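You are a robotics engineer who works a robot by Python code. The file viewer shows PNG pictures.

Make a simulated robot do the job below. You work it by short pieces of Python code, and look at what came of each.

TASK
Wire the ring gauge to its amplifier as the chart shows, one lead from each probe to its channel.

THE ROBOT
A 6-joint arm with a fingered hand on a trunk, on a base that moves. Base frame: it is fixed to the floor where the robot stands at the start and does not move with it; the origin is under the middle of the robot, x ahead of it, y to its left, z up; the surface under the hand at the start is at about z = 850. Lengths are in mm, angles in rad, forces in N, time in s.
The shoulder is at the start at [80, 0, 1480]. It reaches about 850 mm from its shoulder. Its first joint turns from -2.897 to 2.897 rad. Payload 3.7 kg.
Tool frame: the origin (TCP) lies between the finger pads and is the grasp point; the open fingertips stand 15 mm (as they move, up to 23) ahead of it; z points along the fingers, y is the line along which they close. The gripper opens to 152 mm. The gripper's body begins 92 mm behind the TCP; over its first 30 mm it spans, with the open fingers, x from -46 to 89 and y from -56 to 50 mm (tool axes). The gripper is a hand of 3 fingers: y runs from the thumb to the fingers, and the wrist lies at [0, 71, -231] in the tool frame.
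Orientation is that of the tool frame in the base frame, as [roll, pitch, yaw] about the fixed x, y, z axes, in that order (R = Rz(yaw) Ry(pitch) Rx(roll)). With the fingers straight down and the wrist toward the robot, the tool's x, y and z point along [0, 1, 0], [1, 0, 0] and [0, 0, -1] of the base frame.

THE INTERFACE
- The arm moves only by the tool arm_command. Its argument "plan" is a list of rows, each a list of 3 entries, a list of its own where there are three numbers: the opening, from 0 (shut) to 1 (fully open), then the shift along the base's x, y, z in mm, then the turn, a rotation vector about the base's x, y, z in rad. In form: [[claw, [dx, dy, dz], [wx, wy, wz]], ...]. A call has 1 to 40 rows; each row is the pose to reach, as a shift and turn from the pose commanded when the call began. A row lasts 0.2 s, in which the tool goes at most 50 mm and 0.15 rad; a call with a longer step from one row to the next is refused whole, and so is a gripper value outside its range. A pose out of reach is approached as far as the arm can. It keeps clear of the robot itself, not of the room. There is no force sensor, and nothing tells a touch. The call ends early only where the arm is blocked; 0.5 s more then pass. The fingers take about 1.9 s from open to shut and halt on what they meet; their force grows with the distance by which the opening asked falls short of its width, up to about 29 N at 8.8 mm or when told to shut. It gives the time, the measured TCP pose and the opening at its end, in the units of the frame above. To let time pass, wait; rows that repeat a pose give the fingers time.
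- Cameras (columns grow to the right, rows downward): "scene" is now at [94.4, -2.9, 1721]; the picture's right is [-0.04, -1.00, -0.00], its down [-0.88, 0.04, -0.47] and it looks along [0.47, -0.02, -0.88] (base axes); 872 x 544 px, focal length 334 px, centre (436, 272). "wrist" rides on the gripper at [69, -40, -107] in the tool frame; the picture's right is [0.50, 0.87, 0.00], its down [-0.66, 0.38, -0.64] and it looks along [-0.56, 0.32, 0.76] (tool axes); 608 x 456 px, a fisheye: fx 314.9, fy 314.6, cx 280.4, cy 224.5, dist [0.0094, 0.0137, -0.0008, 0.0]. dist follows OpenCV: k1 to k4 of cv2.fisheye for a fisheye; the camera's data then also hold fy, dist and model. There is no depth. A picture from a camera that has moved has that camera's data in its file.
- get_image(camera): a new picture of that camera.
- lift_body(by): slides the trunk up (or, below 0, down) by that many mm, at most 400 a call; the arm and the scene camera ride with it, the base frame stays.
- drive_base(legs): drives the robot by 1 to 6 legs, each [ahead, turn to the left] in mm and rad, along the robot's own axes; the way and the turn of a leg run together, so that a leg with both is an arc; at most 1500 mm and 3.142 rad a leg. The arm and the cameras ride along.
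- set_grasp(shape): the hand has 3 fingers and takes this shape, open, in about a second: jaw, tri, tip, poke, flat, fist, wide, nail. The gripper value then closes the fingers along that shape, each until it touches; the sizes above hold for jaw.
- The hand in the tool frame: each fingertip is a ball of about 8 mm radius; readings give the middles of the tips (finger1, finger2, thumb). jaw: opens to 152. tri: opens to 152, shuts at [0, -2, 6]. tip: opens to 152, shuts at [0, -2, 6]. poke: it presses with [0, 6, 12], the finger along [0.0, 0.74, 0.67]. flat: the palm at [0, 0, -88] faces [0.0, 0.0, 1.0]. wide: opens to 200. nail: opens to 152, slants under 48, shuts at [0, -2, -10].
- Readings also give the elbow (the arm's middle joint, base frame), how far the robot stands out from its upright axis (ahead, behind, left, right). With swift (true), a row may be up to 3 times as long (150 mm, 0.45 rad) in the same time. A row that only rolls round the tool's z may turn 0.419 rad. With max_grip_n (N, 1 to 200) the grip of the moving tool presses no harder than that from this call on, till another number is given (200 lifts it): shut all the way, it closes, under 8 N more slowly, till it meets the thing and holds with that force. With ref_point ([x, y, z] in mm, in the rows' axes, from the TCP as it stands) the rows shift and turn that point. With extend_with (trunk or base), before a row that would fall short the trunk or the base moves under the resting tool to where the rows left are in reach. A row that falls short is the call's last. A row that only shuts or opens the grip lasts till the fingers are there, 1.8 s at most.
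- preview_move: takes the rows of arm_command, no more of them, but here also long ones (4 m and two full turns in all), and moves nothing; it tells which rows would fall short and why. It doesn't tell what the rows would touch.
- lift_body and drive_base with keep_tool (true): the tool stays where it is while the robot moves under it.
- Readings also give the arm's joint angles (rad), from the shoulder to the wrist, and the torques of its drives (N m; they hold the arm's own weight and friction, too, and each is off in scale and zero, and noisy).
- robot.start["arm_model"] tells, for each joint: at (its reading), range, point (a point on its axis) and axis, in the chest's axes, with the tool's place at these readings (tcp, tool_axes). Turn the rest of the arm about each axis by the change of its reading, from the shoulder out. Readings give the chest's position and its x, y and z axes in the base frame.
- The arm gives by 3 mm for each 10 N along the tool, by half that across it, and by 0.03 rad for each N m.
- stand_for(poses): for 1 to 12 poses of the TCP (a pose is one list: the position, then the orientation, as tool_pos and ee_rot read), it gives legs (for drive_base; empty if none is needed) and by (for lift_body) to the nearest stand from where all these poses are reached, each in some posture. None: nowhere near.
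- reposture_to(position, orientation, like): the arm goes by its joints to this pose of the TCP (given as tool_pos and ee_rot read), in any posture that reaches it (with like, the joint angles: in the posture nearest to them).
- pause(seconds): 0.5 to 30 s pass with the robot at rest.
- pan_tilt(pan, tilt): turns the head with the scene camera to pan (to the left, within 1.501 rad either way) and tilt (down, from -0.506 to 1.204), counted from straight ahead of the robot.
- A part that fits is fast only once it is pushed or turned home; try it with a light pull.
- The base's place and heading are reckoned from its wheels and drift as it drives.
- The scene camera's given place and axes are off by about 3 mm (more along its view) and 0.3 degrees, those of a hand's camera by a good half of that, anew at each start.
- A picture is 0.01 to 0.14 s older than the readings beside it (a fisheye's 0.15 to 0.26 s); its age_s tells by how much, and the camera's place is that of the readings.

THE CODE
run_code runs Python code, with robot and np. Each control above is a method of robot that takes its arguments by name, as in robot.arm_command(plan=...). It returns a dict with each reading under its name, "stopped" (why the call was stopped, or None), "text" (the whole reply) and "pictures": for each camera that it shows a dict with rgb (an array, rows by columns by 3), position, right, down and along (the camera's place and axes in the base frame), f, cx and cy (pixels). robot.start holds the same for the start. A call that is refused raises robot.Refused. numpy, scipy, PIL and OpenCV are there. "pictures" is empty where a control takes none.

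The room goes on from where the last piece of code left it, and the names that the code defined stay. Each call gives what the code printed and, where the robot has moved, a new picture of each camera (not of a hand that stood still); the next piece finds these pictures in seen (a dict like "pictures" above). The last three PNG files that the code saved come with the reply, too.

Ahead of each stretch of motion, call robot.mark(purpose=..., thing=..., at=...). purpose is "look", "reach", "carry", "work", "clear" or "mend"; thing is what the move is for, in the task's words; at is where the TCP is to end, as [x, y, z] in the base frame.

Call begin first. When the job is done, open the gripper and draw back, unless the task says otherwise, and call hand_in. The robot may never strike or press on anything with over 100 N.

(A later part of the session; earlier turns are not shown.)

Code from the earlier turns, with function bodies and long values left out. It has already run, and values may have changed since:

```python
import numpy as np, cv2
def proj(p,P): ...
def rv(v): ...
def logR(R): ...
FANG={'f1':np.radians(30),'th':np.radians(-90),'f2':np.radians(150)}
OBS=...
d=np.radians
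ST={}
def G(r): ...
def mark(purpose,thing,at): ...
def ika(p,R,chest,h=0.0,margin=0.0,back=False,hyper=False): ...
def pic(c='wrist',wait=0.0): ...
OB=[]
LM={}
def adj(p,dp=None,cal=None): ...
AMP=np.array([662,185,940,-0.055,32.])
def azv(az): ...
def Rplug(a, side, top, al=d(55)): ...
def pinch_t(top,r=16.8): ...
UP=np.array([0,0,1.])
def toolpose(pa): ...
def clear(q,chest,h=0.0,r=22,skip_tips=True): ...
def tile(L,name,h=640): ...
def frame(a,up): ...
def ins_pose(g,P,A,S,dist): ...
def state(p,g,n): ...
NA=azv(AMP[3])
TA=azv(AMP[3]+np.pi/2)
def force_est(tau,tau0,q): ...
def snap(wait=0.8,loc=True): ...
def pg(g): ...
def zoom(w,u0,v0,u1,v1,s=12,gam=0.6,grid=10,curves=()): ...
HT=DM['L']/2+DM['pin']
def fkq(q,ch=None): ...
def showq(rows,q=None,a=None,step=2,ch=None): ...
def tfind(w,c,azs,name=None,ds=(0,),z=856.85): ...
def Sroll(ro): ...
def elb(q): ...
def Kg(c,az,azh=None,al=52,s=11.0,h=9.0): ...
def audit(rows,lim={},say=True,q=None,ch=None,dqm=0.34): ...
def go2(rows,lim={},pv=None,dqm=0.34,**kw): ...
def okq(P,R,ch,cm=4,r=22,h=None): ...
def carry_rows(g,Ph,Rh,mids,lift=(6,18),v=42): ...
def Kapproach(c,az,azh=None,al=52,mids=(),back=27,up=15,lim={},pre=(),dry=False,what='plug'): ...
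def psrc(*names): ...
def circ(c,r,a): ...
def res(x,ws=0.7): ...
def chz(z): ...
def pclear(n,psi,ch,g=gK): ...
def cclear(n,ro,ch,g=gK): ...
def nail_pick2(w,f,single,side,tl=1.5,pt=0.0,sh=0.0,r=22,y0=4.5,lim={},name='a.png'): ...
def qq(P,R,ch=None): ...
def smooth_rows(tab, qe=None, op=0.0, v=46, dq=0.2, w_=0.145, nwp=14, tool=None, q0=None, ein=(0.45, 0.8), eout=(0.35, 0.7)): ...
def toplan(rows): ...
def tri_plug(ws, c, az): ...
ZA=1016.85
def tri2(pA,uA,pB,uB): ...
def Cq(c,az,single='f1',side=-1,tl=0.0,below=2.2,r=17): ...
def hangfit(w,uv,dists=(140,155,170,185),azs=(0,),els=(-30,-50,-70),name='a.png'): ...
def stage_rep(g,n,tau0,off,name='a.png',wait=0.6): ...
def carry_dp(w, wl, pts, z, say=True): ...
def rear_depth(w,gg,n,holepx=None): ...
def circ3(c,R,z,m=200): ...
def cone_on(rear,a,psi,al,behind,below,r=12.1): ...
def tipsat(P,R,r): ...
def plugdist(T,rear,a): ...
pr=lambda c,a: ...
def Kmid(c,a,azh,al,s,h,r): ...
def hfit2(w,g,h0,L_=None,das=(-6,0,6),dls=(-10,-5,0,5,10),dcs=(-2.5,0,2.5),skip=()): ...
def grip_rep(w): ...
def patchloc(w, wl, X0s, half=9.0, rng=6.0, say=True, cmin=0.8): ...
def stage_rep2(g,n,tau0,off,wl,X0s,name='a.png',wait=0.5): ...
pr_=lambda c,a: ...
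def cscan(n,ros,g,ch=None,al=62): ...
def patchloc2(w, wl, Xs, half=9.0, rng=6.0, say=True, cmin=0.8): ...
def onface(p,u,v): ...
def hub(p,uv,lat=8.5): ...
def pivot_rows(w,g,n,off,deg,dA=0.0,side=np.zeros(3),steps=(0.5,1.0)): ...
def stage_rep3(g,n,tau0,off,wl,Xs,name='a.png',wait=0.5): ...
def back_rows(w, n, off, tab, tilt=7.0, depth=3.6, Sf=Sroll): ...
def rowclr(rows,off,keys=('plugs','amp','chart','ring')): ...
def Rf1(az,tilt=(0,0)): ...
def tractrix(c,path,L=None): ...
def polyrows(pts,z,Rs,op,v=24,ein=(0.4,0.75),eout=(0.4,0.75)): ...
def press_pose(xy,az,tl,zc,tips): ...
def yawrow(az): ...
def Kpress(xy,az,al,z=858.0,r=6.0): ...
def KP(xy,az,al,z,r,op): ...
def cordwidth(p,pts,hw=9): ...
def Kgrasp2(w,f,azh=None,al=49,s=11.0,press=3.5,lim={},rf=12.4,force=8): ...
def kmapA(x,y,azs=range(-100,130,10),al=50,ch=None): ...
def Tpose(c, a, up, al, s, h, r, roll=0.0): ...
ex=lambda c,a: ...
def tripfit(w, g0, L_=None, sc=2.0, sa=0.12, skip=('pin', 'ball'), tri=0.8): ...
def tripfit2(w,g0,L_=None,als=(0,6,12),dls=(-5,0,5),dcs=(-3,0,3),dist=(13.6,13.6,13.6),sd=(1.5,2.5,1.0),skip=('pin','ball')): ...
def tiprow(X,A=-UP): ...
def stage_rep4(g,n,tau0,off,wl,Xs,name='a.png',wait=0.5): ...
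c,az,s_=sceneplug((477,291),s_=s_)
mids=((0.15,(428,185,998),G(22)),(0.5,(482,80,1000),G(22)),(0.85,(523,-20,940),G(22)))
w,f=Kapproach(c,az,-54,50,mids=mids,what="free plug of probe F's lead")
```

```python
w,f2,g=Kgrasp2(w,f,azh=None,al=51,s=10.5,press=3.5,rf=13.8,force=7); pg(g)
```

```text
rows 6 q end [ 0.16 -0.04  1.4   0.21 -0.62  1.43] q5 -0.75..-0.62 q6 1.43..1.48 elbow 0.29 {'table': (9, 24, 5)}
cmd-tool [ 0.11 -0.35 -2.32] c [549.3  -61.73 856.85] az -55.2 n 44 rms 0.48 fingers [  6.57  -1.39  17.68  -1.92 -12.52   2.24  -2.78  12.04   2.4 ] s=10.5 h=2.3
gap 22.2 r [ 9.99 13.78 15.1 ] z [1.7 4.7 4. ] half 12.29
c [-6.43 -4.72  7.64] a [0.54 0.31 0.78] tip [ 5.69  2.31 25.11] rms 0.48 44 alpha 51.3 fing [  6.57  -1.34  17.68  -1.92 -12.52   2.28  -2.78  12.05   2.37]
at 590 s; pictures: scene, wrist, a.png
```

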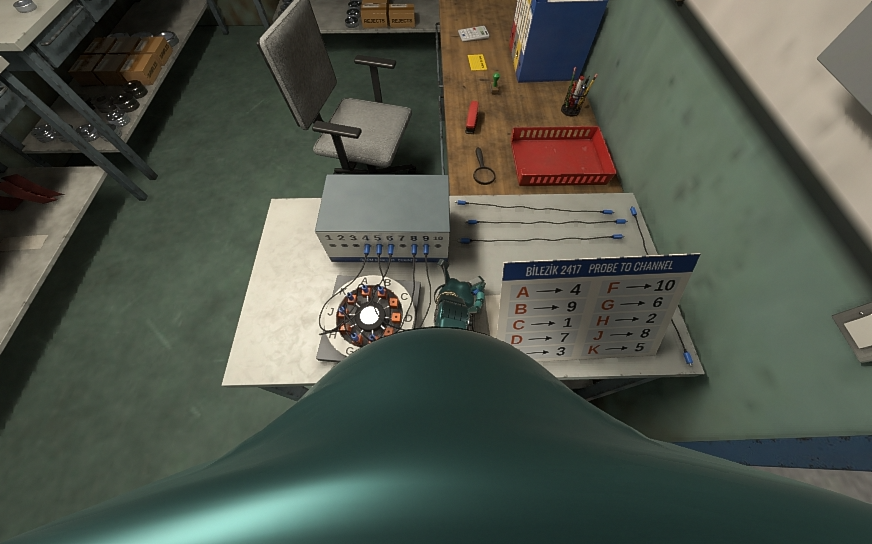

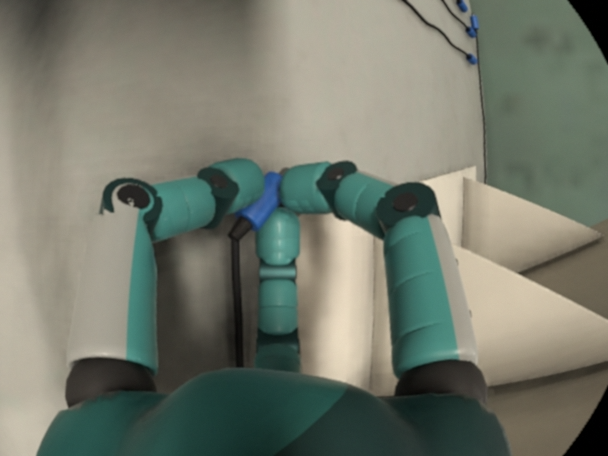

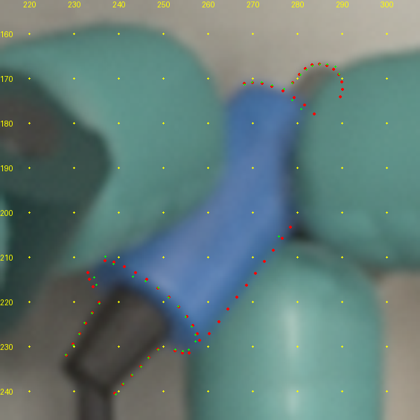

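```python
ca,Ra_,ha=OBS['amp']; COR=ca+Ra_@np.array([-ha[0],-ha[1],ha[2]]); print(COR)
def edge_pose(g,x=18,yin=2.2,ro=20,dz=0.0,az=0.0):
    A=rv(UP*d(az))@NA; cc=COR+NA*x+TA*yin+UP*(6.85+dz); R=frame(A,rv(A*d(ro))@UP)@frame(g['a'],g['up']).T
    return cc-R@g['c'],R
print(rv(NA*d(20))@UP,Sroll(20))
for ro in (15,20,25):
  for az_ in (0,8):
    P,R=edge_pose(g,ro=ro,az=az_); q=okq(P,R,ST['chest'],cm=-50); print(ro,az_,None if q is None else (np.round(q,2),round(elb(q),2),{k:v for k,v in clear(q,ST['chest'],ST['h'],r=17).items() if v[0]<60}))
# deep grip model
def gdeep(alpha=70,s=8,h=-4.5,r=13.5):
    R=Rplug(np.array([1.,0,0]),UP,'f1',d(alpha)); m=pinch_t('f1',r); m[2]=5.0; a=R.T@np.array([1.,0,0]); u=R.T@UP; c=m-u*h-a*(s-12.85); return dict(a=a,up=u,c=c,tip=c+a*HT)
gd=gdeep()
for ro in (-60,-45,-30,-15,0,10,20,30,45):
    o=[]
    for dist,r in ((8,14),(-9.5,14),(-9.5,20)):
        P,R=ins_pose(gd,LM['s10'],NA,Sroll(ro),dist); s=[q for q in ika(P,R,ST['chest'],ST['h'],margin=0.04) if abs(q[3])<2.2 and q[2]>0.2 and elb(q)>0.0]
        if not s: o.append('--'); continue
        c_=clear(s[0],ST['chest'],ST['h'],r=r); o.append('p%d/%d a%d/%d c%d/%d r%d q4 %.2f q5 %.2f'%(*c_['plugs'],*c_['amp'],*c_['chart'],c_['ring'][0],s[0][3],s[0][4]))
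    print(ro,' | '.join(o))
```

```text
[ 650.3    14.29 1010.  ]
[-0.02 -0.34  0.94] [-0.02 -0.34  0.94]
15 0 (array([ 0.41,  0.29,  1.5 ,  0.96, -1.58,  0.59]), np.float64(0.69), {'amp': (2, 22), 'chart': (13, 15)})
15 8 (array([ 0.44,  0.36,  1.39,  0.99, -1.7 ,  0.46]), np.float64(0.77), {'amp': (2, 22), 'chart': (13, 15)})
20 0 (array([ 0.44,  0.3 ,  1.44,  1.05, -1.59,  0.57]), np.float64(0.71), {'amp': (4, 22), 'chart': (2, 15)})
20 8 (array([ 0.47,  0.38,  1.31,  1.06, -1.71,  0.45]), np.float64(0.79), {'amp': (4, 22), 'chart': (6, 12)})
25 0 (array([ 0.47,  0.32,  1.37,  1.13, -1.59,  0.55]), np.float64(0.72), {'amp': (4, 27), 'chart': (-8, 15)})
25 8 (array([ 0.49,  0.41,  1.23,  1.14, -1.72,  0.43]), np.float64(0.82), {'amp': (4, 27), 'chart': (-3, 12)})
-60 p3/18 a21/17 c141/32 r7 q4 -0.48 q5 -0.86 | p0/18 a3/17 c147/33 r7 q4 -0.47 q5 -0.84 | p2/18 a1/17 c147/33 r7 q4 -0.47 q5 -0.84
-45 p11/18 a21/17 c131/33 r34 q4 -0.11 q5 -0.82 | p8/18 a3/17 c134/15 r34 q4 -0.10 q5 -0.82 | p8/17 a1/17 c134/15 r34 q4 -0.10 q5 -0.82
-30 p14/22 a21/17 c108/13 r46 q4 0.27 q5 -0.84 | p9/23 a3/17 c103/13 r51 q4 0.27 q5 -0.84 | p11/22 a1/17 c103/13 r51 q4 0.27 q5 -0.84
-15 p11/22 a21/17 c77/13 r50 q4 0.63 q5 -0.91 | p3/23 a3/17 c70/13 r57 q4 0.63 q5 -0.90 | p4/23 a1/17 c70/13 r56 q4 0.63 q5 -0.90
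0 p8/23 a21/17 c46/13 r54 q4 0.95 q5 -1.01 | p-3/23 a3/17 c39/13 r63 q4 0.95 q5 -1.00 | p-4/23 a1/17 c39/13 r61 q4 0.95 q5 -1.00
10 p7/23 a21/17 c28/13 r59 q4 1.13 q5 -1.09 | p-6/23 a3/17 c19/13 r67 q4 1.13 q5 -1.07 | p-8/23 a1/17 c19/13 r66 q4 1.13 q5 -1.07
20 p6/23 a21/17 c10/13 r66 q4 1.30 q5 -1.17 | p-6/23 a3/17 c1/13 r73 q4 1.30 q5 -1.15 | p-11/23 a1/17 c1/13 r72 q4 1.30 q5 -1.15
30 p7/22 a21/17 c-6/13 r73 q4 1.45 q5 -1.26 | p-4/23 a3/17 c-15/13 r77 q4 1.46 q5 -1.23 | p-7/23 a1/17 c-15/13 r77 q4 1.46 q5 -1.23
45 p8/22 a21/17 c-26/13 r76 q4 1.66 q5 -1.39 | p2/23 a3/17 c-31/13 r79 q4 1.68 q5 -1.38 | p1/23 a1/17 c-31/13 r79 q4 1.68 q5 -1.38
at 590 s; pictures: none, as the robot has not moved
```

```python
def edge_pose(g,t=25,xin=1.5,ro=20,dz=0.0,az=-78,s=8):
    A=azv(d(az)); cc=COR+TA*t+NA*xin+UP*(6.85+dz)+A*(12.85-s); R=frame(A,rv(A*d(ro))@UP)@frame(g['a'],g['up']).T
    return cc-R@g['c'],R
for az_ in (-70,-78,-86):
  for ro in (20,26):
    P,R=edge_pose(g,ro=ro,az=az_); q=okq(P,R,ST['chest'],cm=-50); print(ro,az_,None if q is None else (np.round(q,2),round(elb(q),2),{k:v for k,v in clear(q,ST['chest'],ST['h'],r=17).items() if v[0]<60}))
P,R=ins_pose(gd,LM['s10'],NA,Sroll(-35),8); print(okq(P,R,ST['chest'],cm=-50))
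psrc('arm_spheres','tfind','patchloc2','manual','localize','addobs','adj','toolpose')
```

```text
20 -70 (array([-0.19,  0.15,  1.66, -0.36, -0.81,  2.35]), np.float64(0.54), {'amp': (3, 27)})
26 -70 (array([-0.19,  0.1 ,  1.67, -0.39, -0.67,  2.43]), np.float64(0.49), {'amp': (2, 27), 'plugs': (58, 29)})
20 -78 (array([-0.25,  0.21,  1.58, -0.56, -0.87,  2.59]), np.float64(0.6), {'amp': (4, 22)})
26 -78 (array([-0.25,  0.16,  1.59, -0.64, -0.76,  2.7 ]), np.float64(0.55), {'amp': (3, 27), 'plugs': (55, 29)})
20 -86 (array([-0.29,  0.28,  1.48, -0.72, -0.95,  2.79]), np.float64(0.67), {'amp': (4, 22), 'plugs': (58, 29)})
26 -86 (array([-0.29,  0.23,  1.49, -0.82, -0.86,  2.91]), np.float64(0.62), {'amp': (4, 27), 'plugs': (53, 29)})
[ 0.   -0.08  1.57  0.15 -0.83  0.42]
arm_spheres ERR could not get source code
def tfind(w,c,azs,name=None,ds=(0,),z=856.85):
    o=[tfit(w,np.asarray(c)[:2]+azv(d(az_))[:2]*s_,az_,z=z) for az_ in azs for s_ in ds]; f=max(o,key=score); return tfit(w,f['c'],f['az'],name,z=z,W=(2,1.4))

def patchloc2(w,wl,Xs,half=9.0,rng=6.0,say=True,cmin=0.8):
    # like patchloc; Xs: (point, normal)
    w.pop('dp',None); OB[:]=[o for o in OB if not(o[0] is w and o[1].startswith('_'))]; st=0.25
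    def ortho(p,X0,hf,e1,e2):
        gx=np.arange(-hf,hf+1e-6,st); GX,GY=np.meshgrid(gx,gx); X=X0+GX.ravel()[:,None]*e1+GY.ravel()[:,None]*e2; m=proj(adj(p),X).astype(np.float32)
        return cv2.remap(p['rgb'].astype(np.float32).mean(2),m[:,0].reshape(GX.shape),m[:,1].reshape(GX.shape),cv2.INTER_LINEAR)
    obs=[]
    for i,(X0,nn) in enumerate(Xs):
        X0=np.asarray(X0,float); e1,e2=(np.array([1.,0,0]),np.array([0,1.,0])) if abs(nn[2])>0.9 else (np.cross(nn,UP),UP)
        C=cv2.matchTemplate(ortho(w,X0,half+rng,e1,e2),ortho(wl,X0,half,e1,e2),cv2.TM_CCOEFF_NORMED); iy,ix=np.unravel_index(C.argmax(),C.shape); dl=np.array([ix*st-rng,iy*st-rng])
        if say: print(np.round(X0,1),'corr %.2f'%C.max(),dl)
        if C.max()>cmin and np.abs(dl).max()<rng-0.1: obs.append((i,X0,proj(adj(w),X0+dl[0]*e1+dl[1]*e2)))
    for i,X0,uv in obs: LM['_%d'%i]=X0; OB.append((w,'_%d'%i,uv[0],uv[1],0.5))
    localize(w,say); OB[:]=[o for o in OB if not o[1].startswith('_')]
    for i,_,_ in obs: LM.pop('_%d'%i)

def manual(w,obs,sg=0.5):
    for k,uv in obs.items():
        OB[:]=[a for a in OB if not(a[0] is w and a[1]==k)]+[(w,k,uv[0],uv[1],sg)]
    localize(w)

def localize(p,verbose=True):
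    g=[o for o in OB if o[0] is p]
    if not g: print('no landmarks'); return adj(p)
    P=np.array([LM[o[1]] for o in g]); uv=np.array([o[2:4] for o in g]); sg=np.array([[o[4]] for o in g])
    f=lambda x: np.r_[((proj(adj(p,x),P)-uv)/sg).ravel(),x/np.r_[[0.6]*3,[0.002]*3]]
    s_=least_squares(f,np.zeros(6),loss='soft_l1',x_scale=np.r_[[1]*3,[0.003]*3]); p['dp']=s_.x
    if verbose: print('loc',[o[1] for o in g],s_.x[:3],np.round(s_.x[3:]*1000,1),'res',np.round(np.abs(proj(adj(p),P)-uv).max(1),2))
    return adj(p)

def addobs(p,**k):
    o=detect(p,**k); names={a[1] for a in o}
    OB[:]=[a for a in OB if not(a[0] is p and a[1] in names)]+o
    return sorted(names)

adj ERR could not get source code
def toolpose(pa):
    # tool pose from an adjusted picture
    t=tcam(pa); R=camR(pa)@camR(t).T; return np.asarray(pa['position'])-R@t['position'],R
at 590 s; pictures: none, as the robot has not moved
```

```python
Ph,Rh=edge_pose(g,t=25,xin=0.8,ro=20,az=-68,dz=9,s=10.5)
rows=carry_rows(g,Ph,Rh,[(0.3,(585,-55,945)),(0.65,(622,-22,1022)),(0.9,(650,3,1036))],v=34)
showq(rows); audit(rows,{'table':-3})
mark('carry',"free plug of F's lead, to the amplifier's top edge for a deeper grip",Ph); go2(rows,{'table':-3},max_grip_n=7)
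w=snap(); grip_rep(w); L_=[]; g1=hfit2(w,g,2.8,L_,das=(0,),dls=(-5,0,5),dcs=(-2,0,2)); pg(g1); print([o[1] for o in OB if o[0] is w])
E=[COR+TA*t for t in np.linspace(0,120,25)]; E2=[COR+NA*t for t in np.linspace(0,120,25)]
L_.append(zoom(w,160,90,400,330,s=3,gam=0.7,curves=[(proj(adj(w),E),(0,255,0)),(proj(adj(w),E2),(0,255,0))])); tile(L_,'a.png',h=700)
```

```text
0 [548. -62. 871.] [ 0.17 -0.05  1.42  0.21 -0.64  1.43] z [ 0.4 -0.6 -0.6] 
2 [554. -55. 903.] [ 0.14 -0.07  1.55  0.15 -0.7   1.51] z [ 0.5 -0.6 -0.6] 
4 [571. -35. 957.] [ 0.05 -0.09  1.71  0.04 -0.73  1.71] z [ 0.5 -0.7 -0.6] 
6 [ 595.  -16. 1010.] [-0.03 -0.06  1.83 -0.06 -0.76  1.88] z [ 0.5 -0.7 -0.5] 
8 [ 629.   16. 1042.] [-0.13  0.05  1.82 -0.22 -0.81  2.15] z [ 0.5 -0.6 -0.6] 
10 [ 649.   36. 1036.] [-0.19  0.14  1.71 -0.3  -0.83  2.28] z [ 0.5 -0.6 -0.6] 
rows 11 q end [-0.19  0.14  1.71 -0.3  -0.83  2.28] q5 -0.83..-0.64 q6 1.43..2.28 elbow 0.29 {'amp': (8, 27, 10), 'table': (15, 24, 0)}
rows 11 q end [-0.19  0.14  1.71 -0.3  -0.83  2.28] q5 -0.83..-0.64 q6 1.43..2.28 elbow 0.29 {'amp': (8, 27, 10), 'table': (15, 24, 0)}
gap 20.0 r [12.85 14.41 17.  ] z [4.2 5.4 4.8] half 13.53
scores [(40.4, 51), (40.2, 51), (40.1, 51), (40.1, 51), (40.0, 51), (39.9, 51)]
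c [-6.89 -5.17  8.77] a [0.54 0.32 0.78] tip [ 5.13  2.03 26.24] rms 0.39 52 alpha 51.3 fing [  9.83  -1.38  19.55  -1.78 -13.42   2.99  -3.25  13.61   2.45]
   sd [0.8 1. ]
c [-6.89 -5.17  8.77] a [0.54 0.32 0.78] tip [ 5.13  2.03 26.24] rms 0.39 52 alpha 51.3 fing [  9.83  -1.38  19.55  -1.78 -13.42   2.99  -3.25  13.61   2.45]
[]
at 593 s; pictures: scene, wrist, a.png
```

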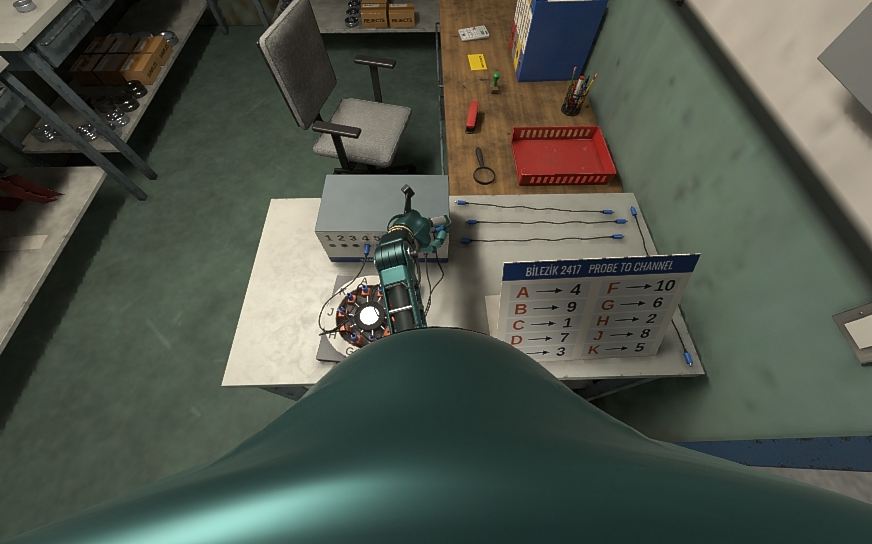

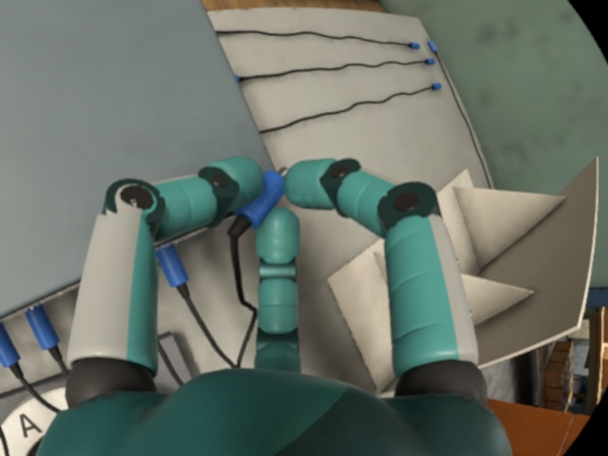

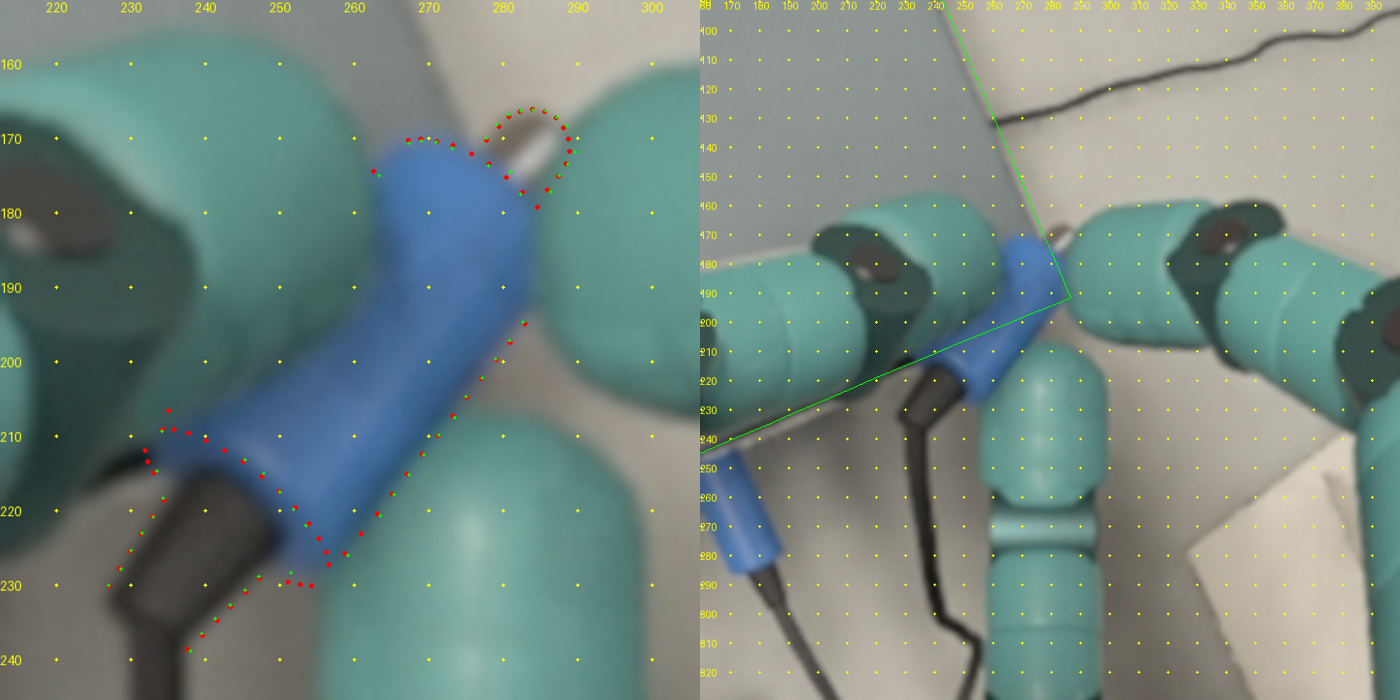

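```python
pa=adj(w); print(pa['position'], (np.asarray(pa['position'])-COR)@np.stack([NA,TA,UP],1))
E=[COR+TA*t for t in np.linspace(0,330,60)]
L_=[zoom(w,140,205,240,275,s=8,gam=0.7,curves=[(proj(pa,E),(0,255,0))]),zoom(w,0,260,100,330,s=8,gam=0.7,curves=[(proj(pa,E),(0,255,0))])]; tile(L_,'a.png',h=560)
print((LM['s10']-COR)@np.stack([NA,TA,UP],1),(LM['s1']-COR)@np.stack([NA,TA,UP],1)); print(AMP)
```

```text
[ 653.02  103.65 1152.97] [ -3.39  89.33 142.97]
[ -1.87  28.99 -65.89] [ -1.87 316.57 -65.89]
[657.31 186.14 944.11  -0.06  31.95]
at 593 s; pictures: a.png
```

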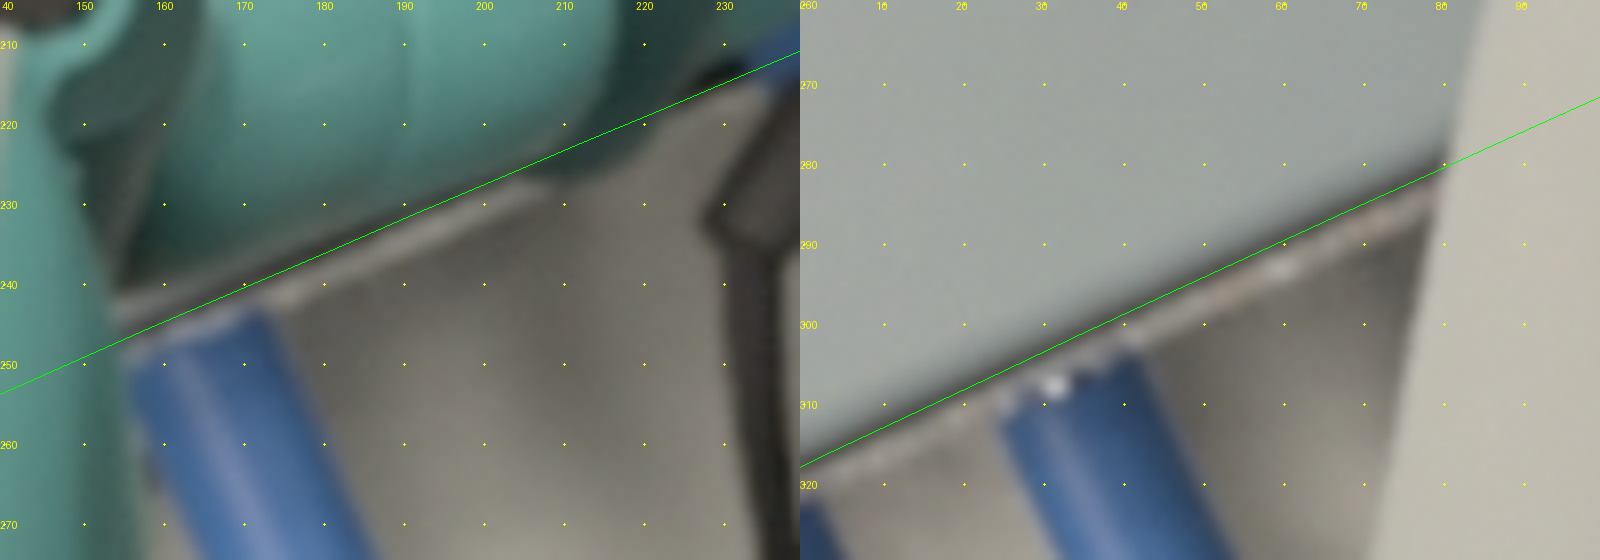

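```python
def deepen_rows(w,g,t=25,xin=1.3,az=-72,ro=20,al=58,s=8.0,h=-4.6,press=2.0,edge=None):
    off=ST['cp']-toolpose(adj(w))[0]; off[2]=np.clip(off[2],-1.5,1)*0.6; A=azv(d(az)); X8=(COR+TA*t+NA*xin if edge is None else np.asarray(edge,float))+UP*6.85; cc=X8+A*(12.85-s)
    R1=frame(A,rv(A*d(ro))@UP)@frame(g['a'],g['up']).T; P1=cc-R1@g['c']+off; P2,R2=Tpose(cc,A,UP,al,s,h,15.4,ro); P2=P2+off-UP*press; dR=logR(R2@R1.T); op=ST['cg']
    rows=[(P1+UP*3.5,R1,op),(P1,R1,op)]+[(P1+(P2-P1)*u-UP*0.8*(1-u),rv(dR*u)@R1,op) for u in (0.12,0.4,0.7,0.92,1.0)]
    return rows,cc,A
rows,cc,A=deepen_rows(w,g1); tau0=ST['r']['joint torques']; showq(rows); audit(rows,{'amp':-6})
mark('work',"free plug of F's lead: slide the fingers deeper round it",rows[-1][0])
go2(rows[:2],{'amp':-6},max_grip_n=7); go2(rows[2:],{'amp':-6},max_grip_n=3)
w=snap(); grip_rep(w); print('force',force_est(ST['r']['joint torques'],tau0,ST['q'])); tp,tR=toolpose(adj(w)); print('cmd-tool',ST['cp']-tp)
L_=[]; f=tfind(w,cc,(-80,-72,-64),L_,ds=(-3,0,3),z=ZA); print(f,cc); u_=rv(f['a']*d(20))@UP
print('fingers',((w['tips']@tR.T+tp-f['c'])@np.stack([f['a'],np.cross(u_,f['a']),u_],1)).ravel())
L_.append(zoom(w,190,130,350,290,s=4,gam=0.7,curves=[(proj(adj(w),E),(0,255,0)),(proj(adj(w),E2),(0,255,0))])); tile(L_,'a.png',h=640)
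```

```text
0 [ 651.   34. 1032.] [-0.21  0.16  1.66 -0.4  -0.83  2.39] z [ 0.5 -0.7 -0.6] 
2 [ 651.   35. 1027.] [-0.21  0.16  1.63 -0.43 -0.81  2.42] z [ 0.4 -0.7 -0.6] 
4 [ 653.   37. 1022.] [-0.26  0.18  1.56 -0.59 -0.78  2.54] z [ 0.4 -0.7 -0.5] 
6 [ 653.   39. 1020.] [-0.27  0.19  1.51 -0.67 -0.77  2.6 ] z [ 0.4 -0.8 -0.5] 
rows 7 q end [-0.27  0.19  1.51 -0.67 -0.77  2.6 ] q5 -0.83..-0.77 q6 2.39..2.60 elbow 0.55 {'amp': (-3, 22, 6)}
rows 2 q end [-0.21  0.16  1.65 -0.4  -0.82  2.4 ] q5 -0.83..-0.82 q6 2.39..2.40 elbow 0.55 {'amp': (1, 27, 1)}
rows 5 q end [-0.28  0.19  1.51 -0.67 -0.77  2.61] q5 -0.81..-0.77 q6 2.43..2.61 elbow 0.56 {'amp': (-3, 22, 4)}
gap 19.4 r [12.85 15.88 15.  ] z [4.2 5.1 5.3] half 13.19
force [-0.54  1.25 -7.93]
cmd-tool [ 1.81  1.04 -2.94]
{'c': array([ 654.61,   33.48, 1016.85]), 'a': array([ 0.35, -0.94, -0.  ]), 'n': 40, 'inl': 28.47402168650947, 'rms': 0.41, 'az': -69.52823878414394, 'sd': array([0.2, 0.5])} [ 654.8    34.53 1016.85]
fingers [  5.03  -0.22  15.13  -5.57 -12.64  -3.83  -3.95  13.67  -2.79]
at 595 s; pictures: scene, wrist, a.png
```

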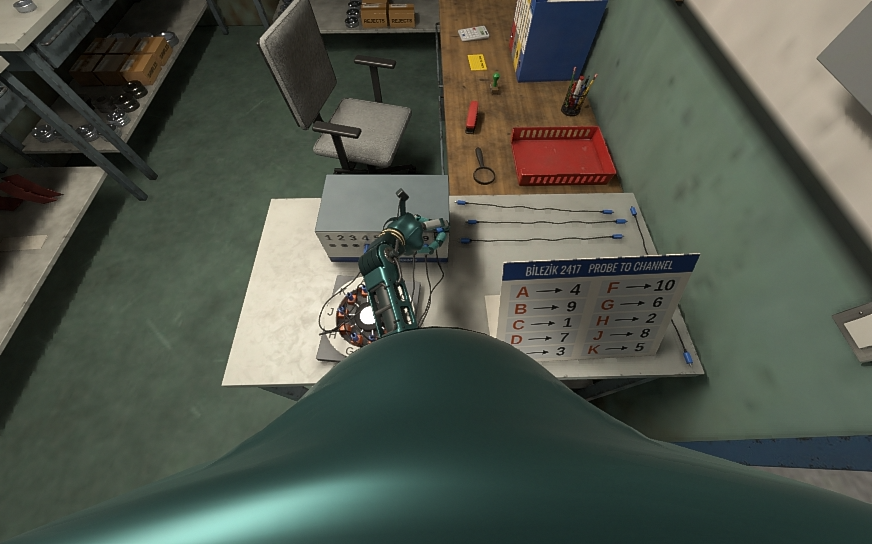

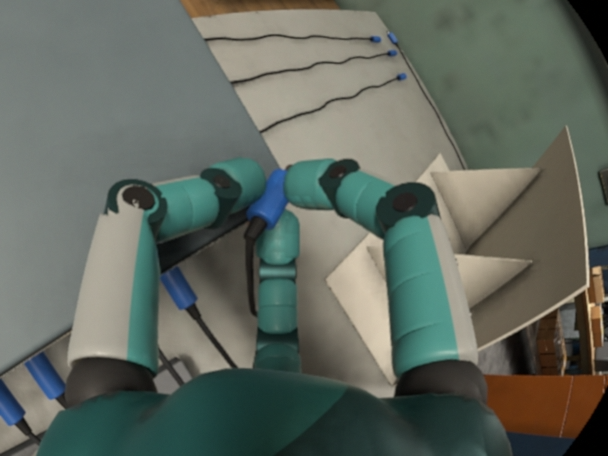

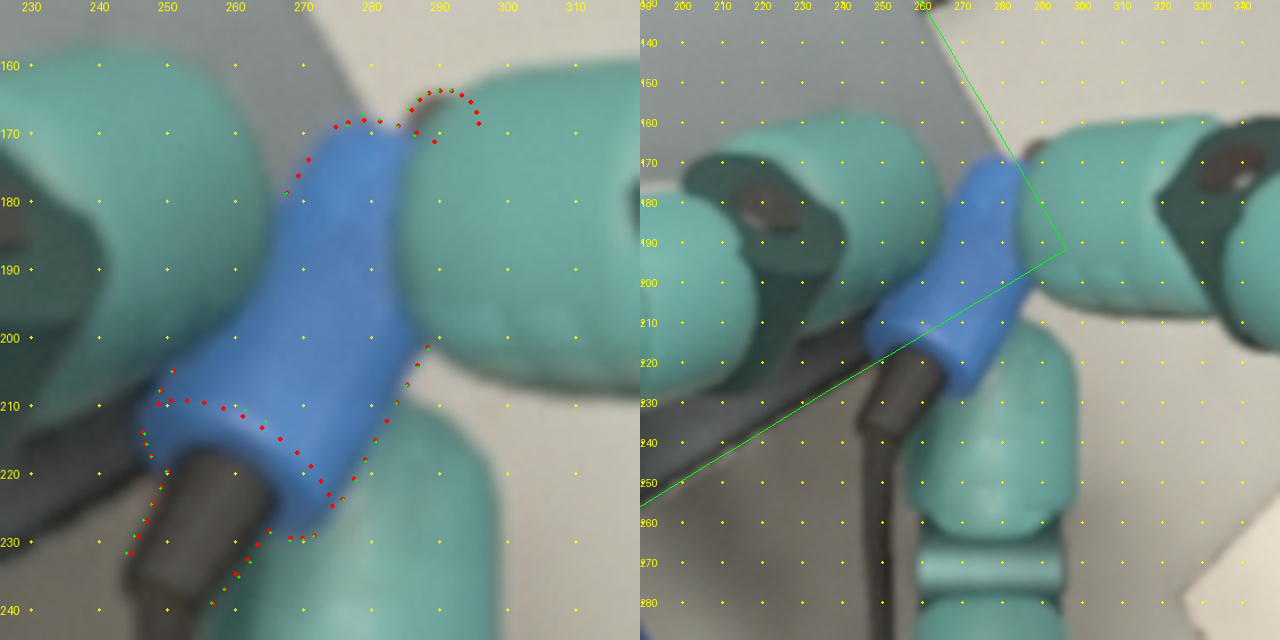

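```python
gd=gdeep(66,8,-4.2); S10=Sroll(-35)
Ph,Rh=ins_pose(gd,LM['s10'],NA,S10,14)
Pa,Ra=ST['cp'].copy(),ST['cR'].copy(); cg0=ST['cg']; ST['cg']=G(12.2)
rows=[(Pa+UP*1.5,Ra,G(12.2))]+carry_rows(gd,Ph,Rh,[(0.2,(640,8,1036)),(0.55,(612,22,1002)),(0.9,(624,41,955))],lift=(6,14),v=38); ST['cg']=cg0
showq(rows); audit(rows,{'amp':-6})
mark('carry',"F's lead to channel 10",Ph); go2(rows,{'amp':-6},max_grip_n=8)
w=snap(); grip_rep(w); print([o[1] for o in OB if o[0] is w]); L_=[]; g=tripfit2(w,gd,L_,als=(-6,0,6)); state(w,g,'s10')
m=proj(adj(w),LM['s10']); L_.append(zoom(w,m[0]-60,m[1]-60,m[0]+60,m[1]+60,s=5,gam=0.6,curves=[(proj(adj(w),circ(LM['s10'],r_,-NA)),(0,255,0)) for r_ in (3,6.85)])); tile(L_,'a.png',h=600)
```

```text
0 [ 653.   39. 1022.] [-0.28  0.19  1.51 -0.67 -0.77  2.6 ] z [ 0.4 -0.8 -0.5] 
2 [ 653.   39. 1034.] [-0.28  0.19  1.56 -0.64 -0.81  2.56] z [ 0.4 -0.8 -0.5] 
4 [ 633.   34. 1042.] [-0.27  0.1   1.68 -0.54 -0.83  2.28] z [ 0.5 -0.8 -0.4] 
6 [ 611.   31. 1029.] [-0.26  0.01  1.74 -0.43 -0.84  1.98] z [ 0.6 -0.7 -0.4] 
8 [ 590.   33. 1010.] [-0.24 -0.08  1.77 -0.33 -0.86  1.69] z [ 0.7 -0.7 -0.3] 
10 [ 591.   42. 1002.] [-0.21 -0.11  1.78 -0.21 -0.88  1.36] z [ 0.7 -0.6 -0.3] 
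12 [597.  46. 984.] [-0.15 -0.11  1.74 -0.1  -0.9   1.03] z [ 0.8 -0.5 -0.3] 
14 [596.  49. 955.] [-0.08 -0.11  1.67  0.02 -0.92  0.7 ] z [ 0.9 -0.4 -0.3] 
16 [608.  48. 947.] [-0.03 -0.07  1.61  0.08 -0.93  0.53] z [ 0.9 -0.3 -0.3] 
rows 17 q end [-0.03 -0.07  1.61  0.08 -0.93  0.53] q5 -0.93..-0.77 q6 0.53..2.60 elbow 0.27 {'amp': (-4, 27, 0), 'plugs': (14, 17, 16)}
rows 17 q end [-0.03 -0.07  1.61  0.08 -0.93  0.53] q5 -0.93..-0.77 q6 0.53..2.60 elbow 0.27 {'amp': (-4, 27, 0), 'plugs': (14, 17, 16)}
gap 17.4 r [10.68 13.94 15.  ] z [4.5 5.4 5.3] half 12.57
['s10']
scores [(23.2, 64), (22.9, 64), (22.6, 65), (22.5, 65), (22.4, 64), (22.4, 64)]
c [-2.47 -1.82  7.22] a [0.37 0.21 0.91] tip [ 5.81  2.8  27.51] rms 0.46 37 alpha 65.0 fing [  3.33  -1.02  13.57  -3.33 -12.46  -2.67  -3.54  12.68  -3.22]
[1.3 2.4]
tip: depth -20.41  right 1.98  down/near 2.02 | tilt -0.8 -0.2 deg | cmd-tool [5.1  1.06 0.41]
at 599 s; pictures: scene, wrist, a.png
```

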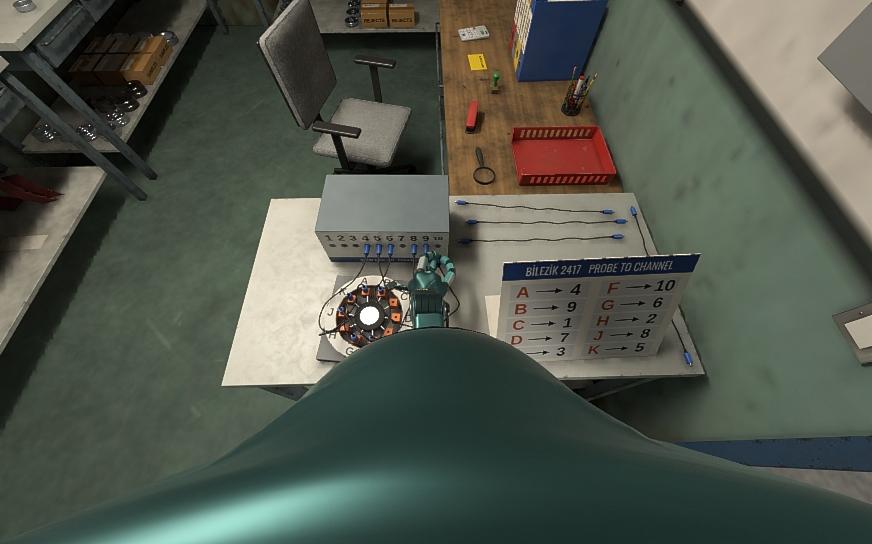

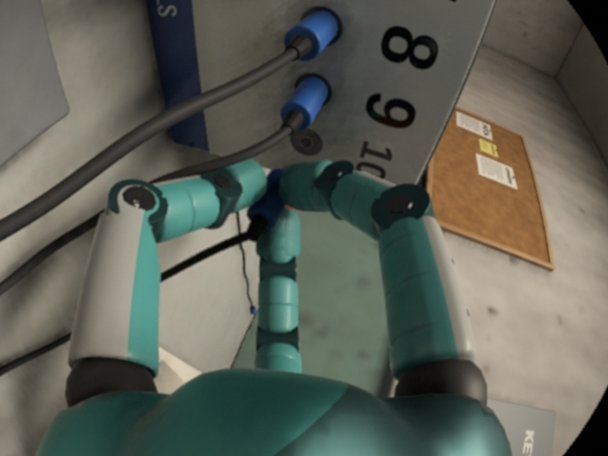

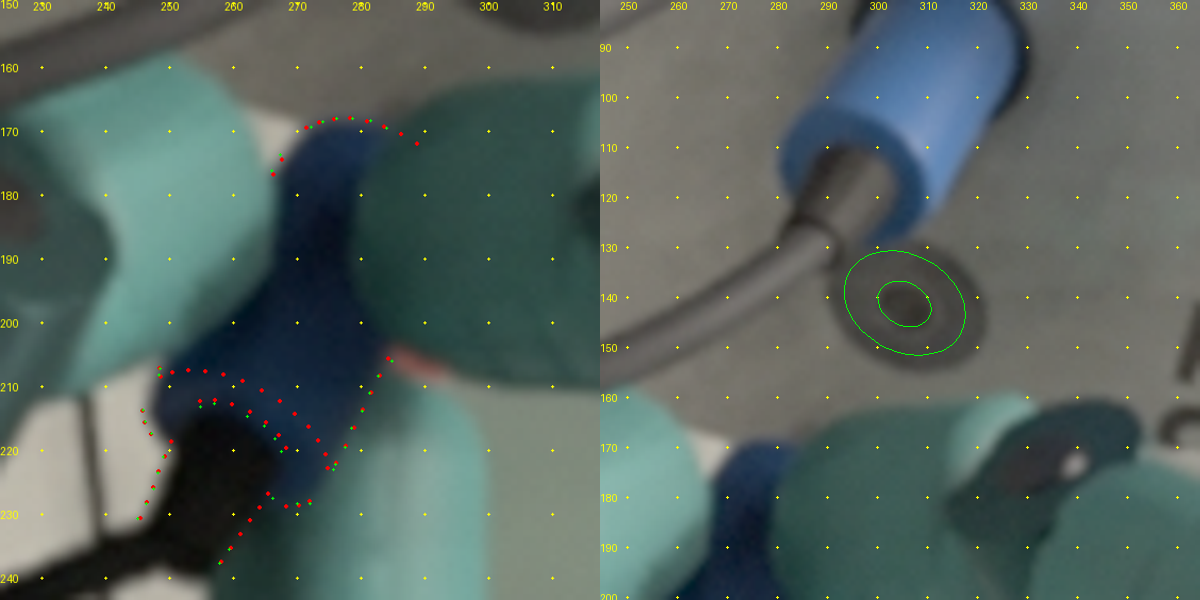

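```python
print(w['dp'],ST['cp']-ST['p'],[o[1:] for o in OB if o[0] is w])
cur=[(proj(adj(w),circ(LM[n],8.6,-NA)),(0,255,0)) for n in ('s8','s9','s10')]+[(proj(adj(w,np.zeros(6)),circ(LM[n],8.6,-NA)),(255,0,0)) for n in ('s8','s9','s10')]
cur+=[(proj(adj(w),circ(LM[n]-NA*25.7,6.85,-NA)),(255,255,0)) for n in ('s8','s9')]
cur+=[(proj(adj(w),[COR+TA*t for t in np.linspace(0,150,20)]),(0,255,0)),(proj(adj(w),[COR-UP*t for t in np.linspace(0,160,20)]),(0,255,0))]
zoom(w,180,0,500,200,s=5,gam=0.6,curves=cur).save('a.png')
```

```text
[-0.97 -1.02 -0.13 -0.    0.   -0.  ] [ 4.16 -0.18  0.56] [('s10', np.float64(305.40332306631814), np.float64(141.27344899035876), 0.25)]
at 599 s; pictures: a.png
```

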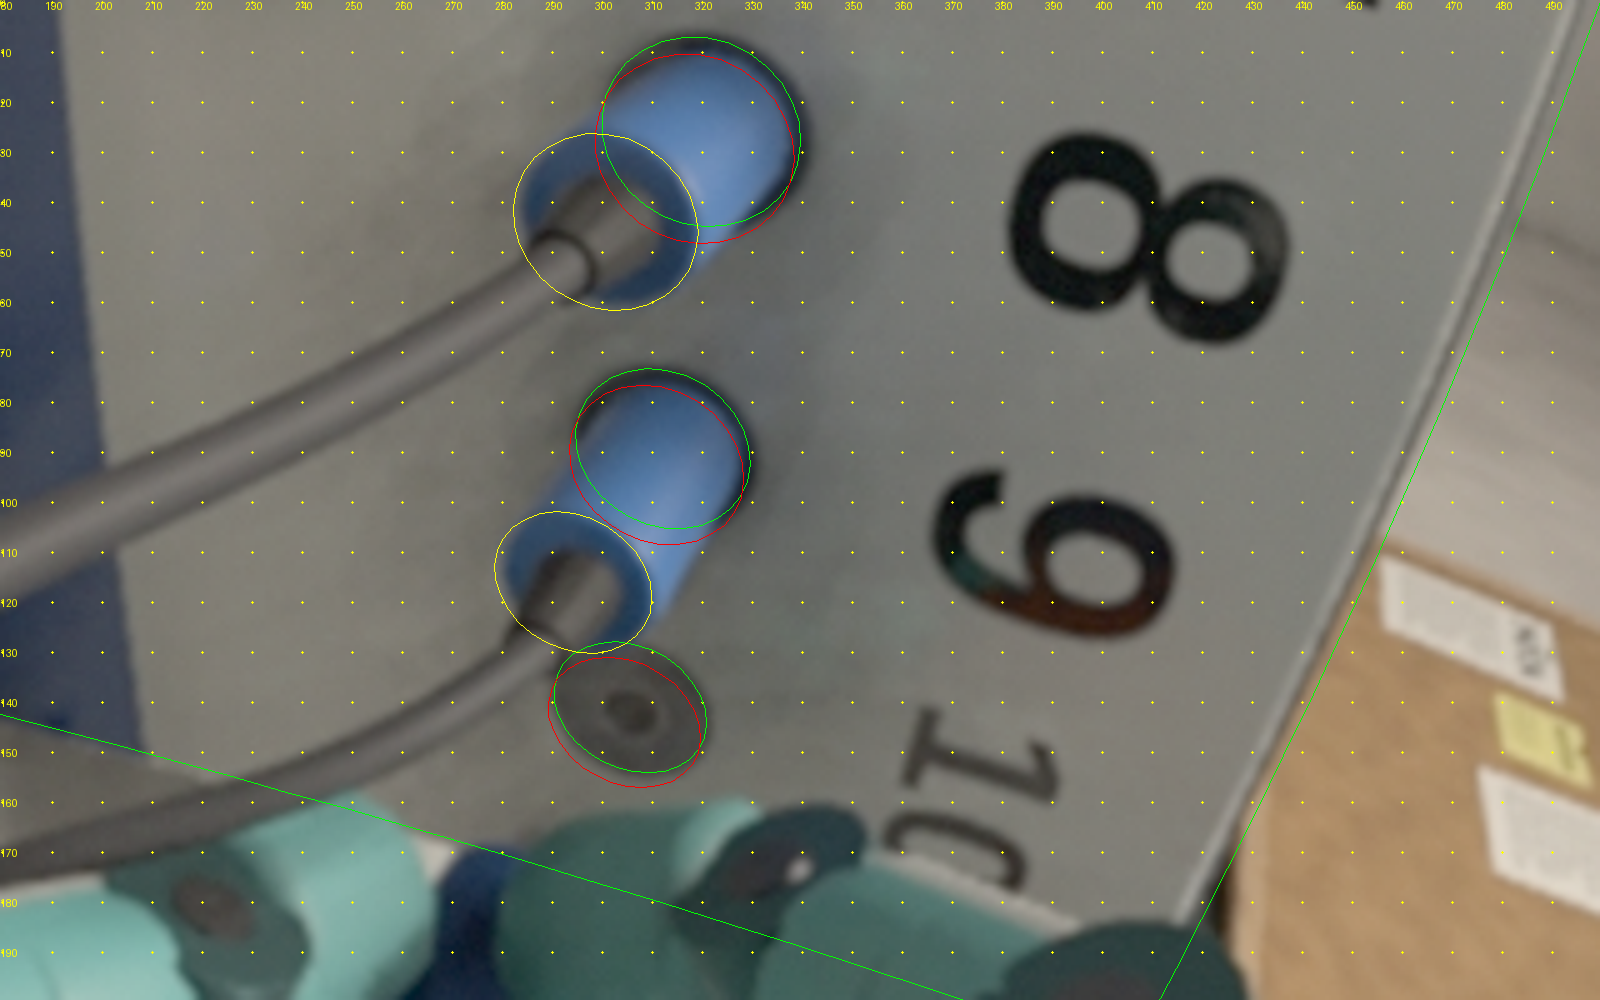

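```python
print(ST['r']['text'][:1500]); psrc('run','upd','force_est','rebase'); print(clear(ST['q'],ST['chest'],ST['h'],r=14)); print(fkq(ST['q'])[0],ST['p'],ST['cp'],np.degrees(logR(ST['cR']@ST['R'].T)))
```

```text
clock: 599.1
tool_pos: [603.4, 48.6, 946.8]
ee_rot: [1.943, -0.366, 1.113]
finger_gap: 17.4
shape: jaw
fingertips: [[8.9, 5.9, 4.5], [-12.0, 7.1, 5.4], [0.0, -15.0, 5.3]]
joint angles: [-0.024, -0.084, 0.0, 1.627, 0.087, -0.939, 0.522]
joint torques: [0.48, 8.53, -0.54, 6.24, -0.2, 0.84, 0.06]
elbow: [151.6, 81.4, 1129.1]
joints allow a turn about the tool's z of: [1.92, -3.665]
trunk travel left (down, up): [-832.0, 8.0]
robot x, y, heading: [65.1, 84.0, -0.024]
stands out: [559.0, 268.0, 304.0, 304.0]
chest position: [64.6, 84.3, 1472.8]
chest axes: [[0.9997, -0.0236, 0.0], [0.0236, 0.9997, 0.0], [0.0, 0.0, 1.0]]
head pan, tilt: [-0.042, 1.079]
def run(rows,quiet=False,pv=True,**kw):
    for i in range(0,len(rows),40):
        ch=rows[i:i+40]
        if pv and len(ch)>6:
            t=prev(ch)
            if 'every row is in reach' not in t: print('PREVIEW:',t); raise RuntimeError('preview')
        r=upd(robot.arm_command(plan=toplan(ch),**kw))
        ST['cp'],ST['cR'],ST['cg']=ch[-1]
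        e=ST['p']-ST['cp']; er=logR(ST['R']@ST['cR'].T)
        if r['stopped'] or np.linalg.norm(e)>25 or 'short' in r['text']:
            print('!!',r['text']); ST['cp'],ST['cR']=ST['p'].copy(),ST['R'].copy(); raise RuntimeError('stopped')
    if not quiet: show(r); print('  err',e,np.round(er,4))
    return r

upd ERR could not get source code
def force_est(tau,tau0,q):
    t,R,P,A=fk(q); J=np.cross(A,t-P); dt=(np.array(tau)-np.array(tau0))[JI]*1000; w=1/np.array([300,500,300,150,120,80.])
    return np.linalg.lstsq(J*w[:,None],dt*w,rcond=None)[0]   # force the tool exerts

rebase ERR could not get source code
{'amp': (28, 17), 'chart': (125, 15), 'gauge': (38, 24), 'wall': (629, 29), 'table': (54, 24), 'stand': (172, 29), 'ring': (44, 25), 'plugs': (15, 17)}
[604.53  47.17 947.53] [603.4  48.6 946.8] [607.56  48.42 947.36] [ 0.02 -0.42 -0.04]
at 599 s; pictures: none, as the robot has not moved
```

```python
wl=w; Xs=[(LM['s9']+UP*26+TA*1,-NA),(LM['s8']+UP*26,-NA),(LM['s10']+UP*24+TA*7,-NA)]
off=ST['cp']-toolpose(adj(w))[0]; P,R=ins_pose(g,LM['s10'],NA,S10,4.5); Rc=R@toolpose(adj(w))[1].T@ST['cR']; P=P+off*[0.6,1,1]
rows=[(ST['cp']+(P-ST['cp'])*u,Rc,ST['cg']) for u in (0.45,0.85,1.0)]
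mark('carry',"F's lead to channel 10",P); go2(rows,{'amp':0},max_grip_n=8)
w=snap(); print([o[1] for o in OB if o[0] is w]); patchloc2(w,wl,Xs); grip_rep(w); L_=[]; g=tripfit2(w,g,L_,als=(-4,0,4),dls=(-3,0,3)); state(w,g,'s10')
m=proj(adj(w),LM['s10']); L_.append(zoom(w,m[0]-40,m[1]-40,m[0]+40,m[1]+40,s=7,gam=0.45,curves=[(proj(adj(w),circ(LM['s10'],r_,-NA)),(0,255,0)) for r_ in (3,8.6)])); tile(L_,'a.png',h=600)
```

```text
rows 3 q end [-0.04 -0.04  1.58  0.07 -0.93  0.56] q5 -0.93..-0.93 q6 0.56..0.56 elbow 0.32 {'amp': (12, 17, 2), 'plugs': (9, 23, 2)}
[]
[652.7  76.2 970.1] corr 0.98 [ 2.5  -0.25]
[654.8 107.1 970.1] corr 0.99 [ 1.75 -0.25]
[650.9  50.3 968.1] corr 0.21 [ 3.75 -6.  ]
loc ['_0', '_1'] [-1.25 -1.09  0.26] [-0.2 -0.3 -1.5] res [0.62 0.15]
gap 17.4 r [10.68 13.94 15.  ] z [4.5 5.4 5.3] half 12.57
scores [(20.7, 64), (20.6, 65), (20.0, 66), (19.6, 66), (19.0, 66), (19.0, 66)]
c [-2.34 -1.83  7.01] a [0.35 0.22 0.91] tip [ 5.53  2.99 27.42] rms 0.57 33 alpha 65.7 fing [  3.32  -1.04  13.43  -2.94 -12.6   -2.89  -3.58  12.53  -3.45]
[1.3 2.8]
tip: depth -4.99  right 1.21  down/near 0.77 | tilt 0.9 -0.2 deg | cmd-tool [3.52 2.1  1.36]
at 600 s; pictures: scene, wrist, a.png
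```

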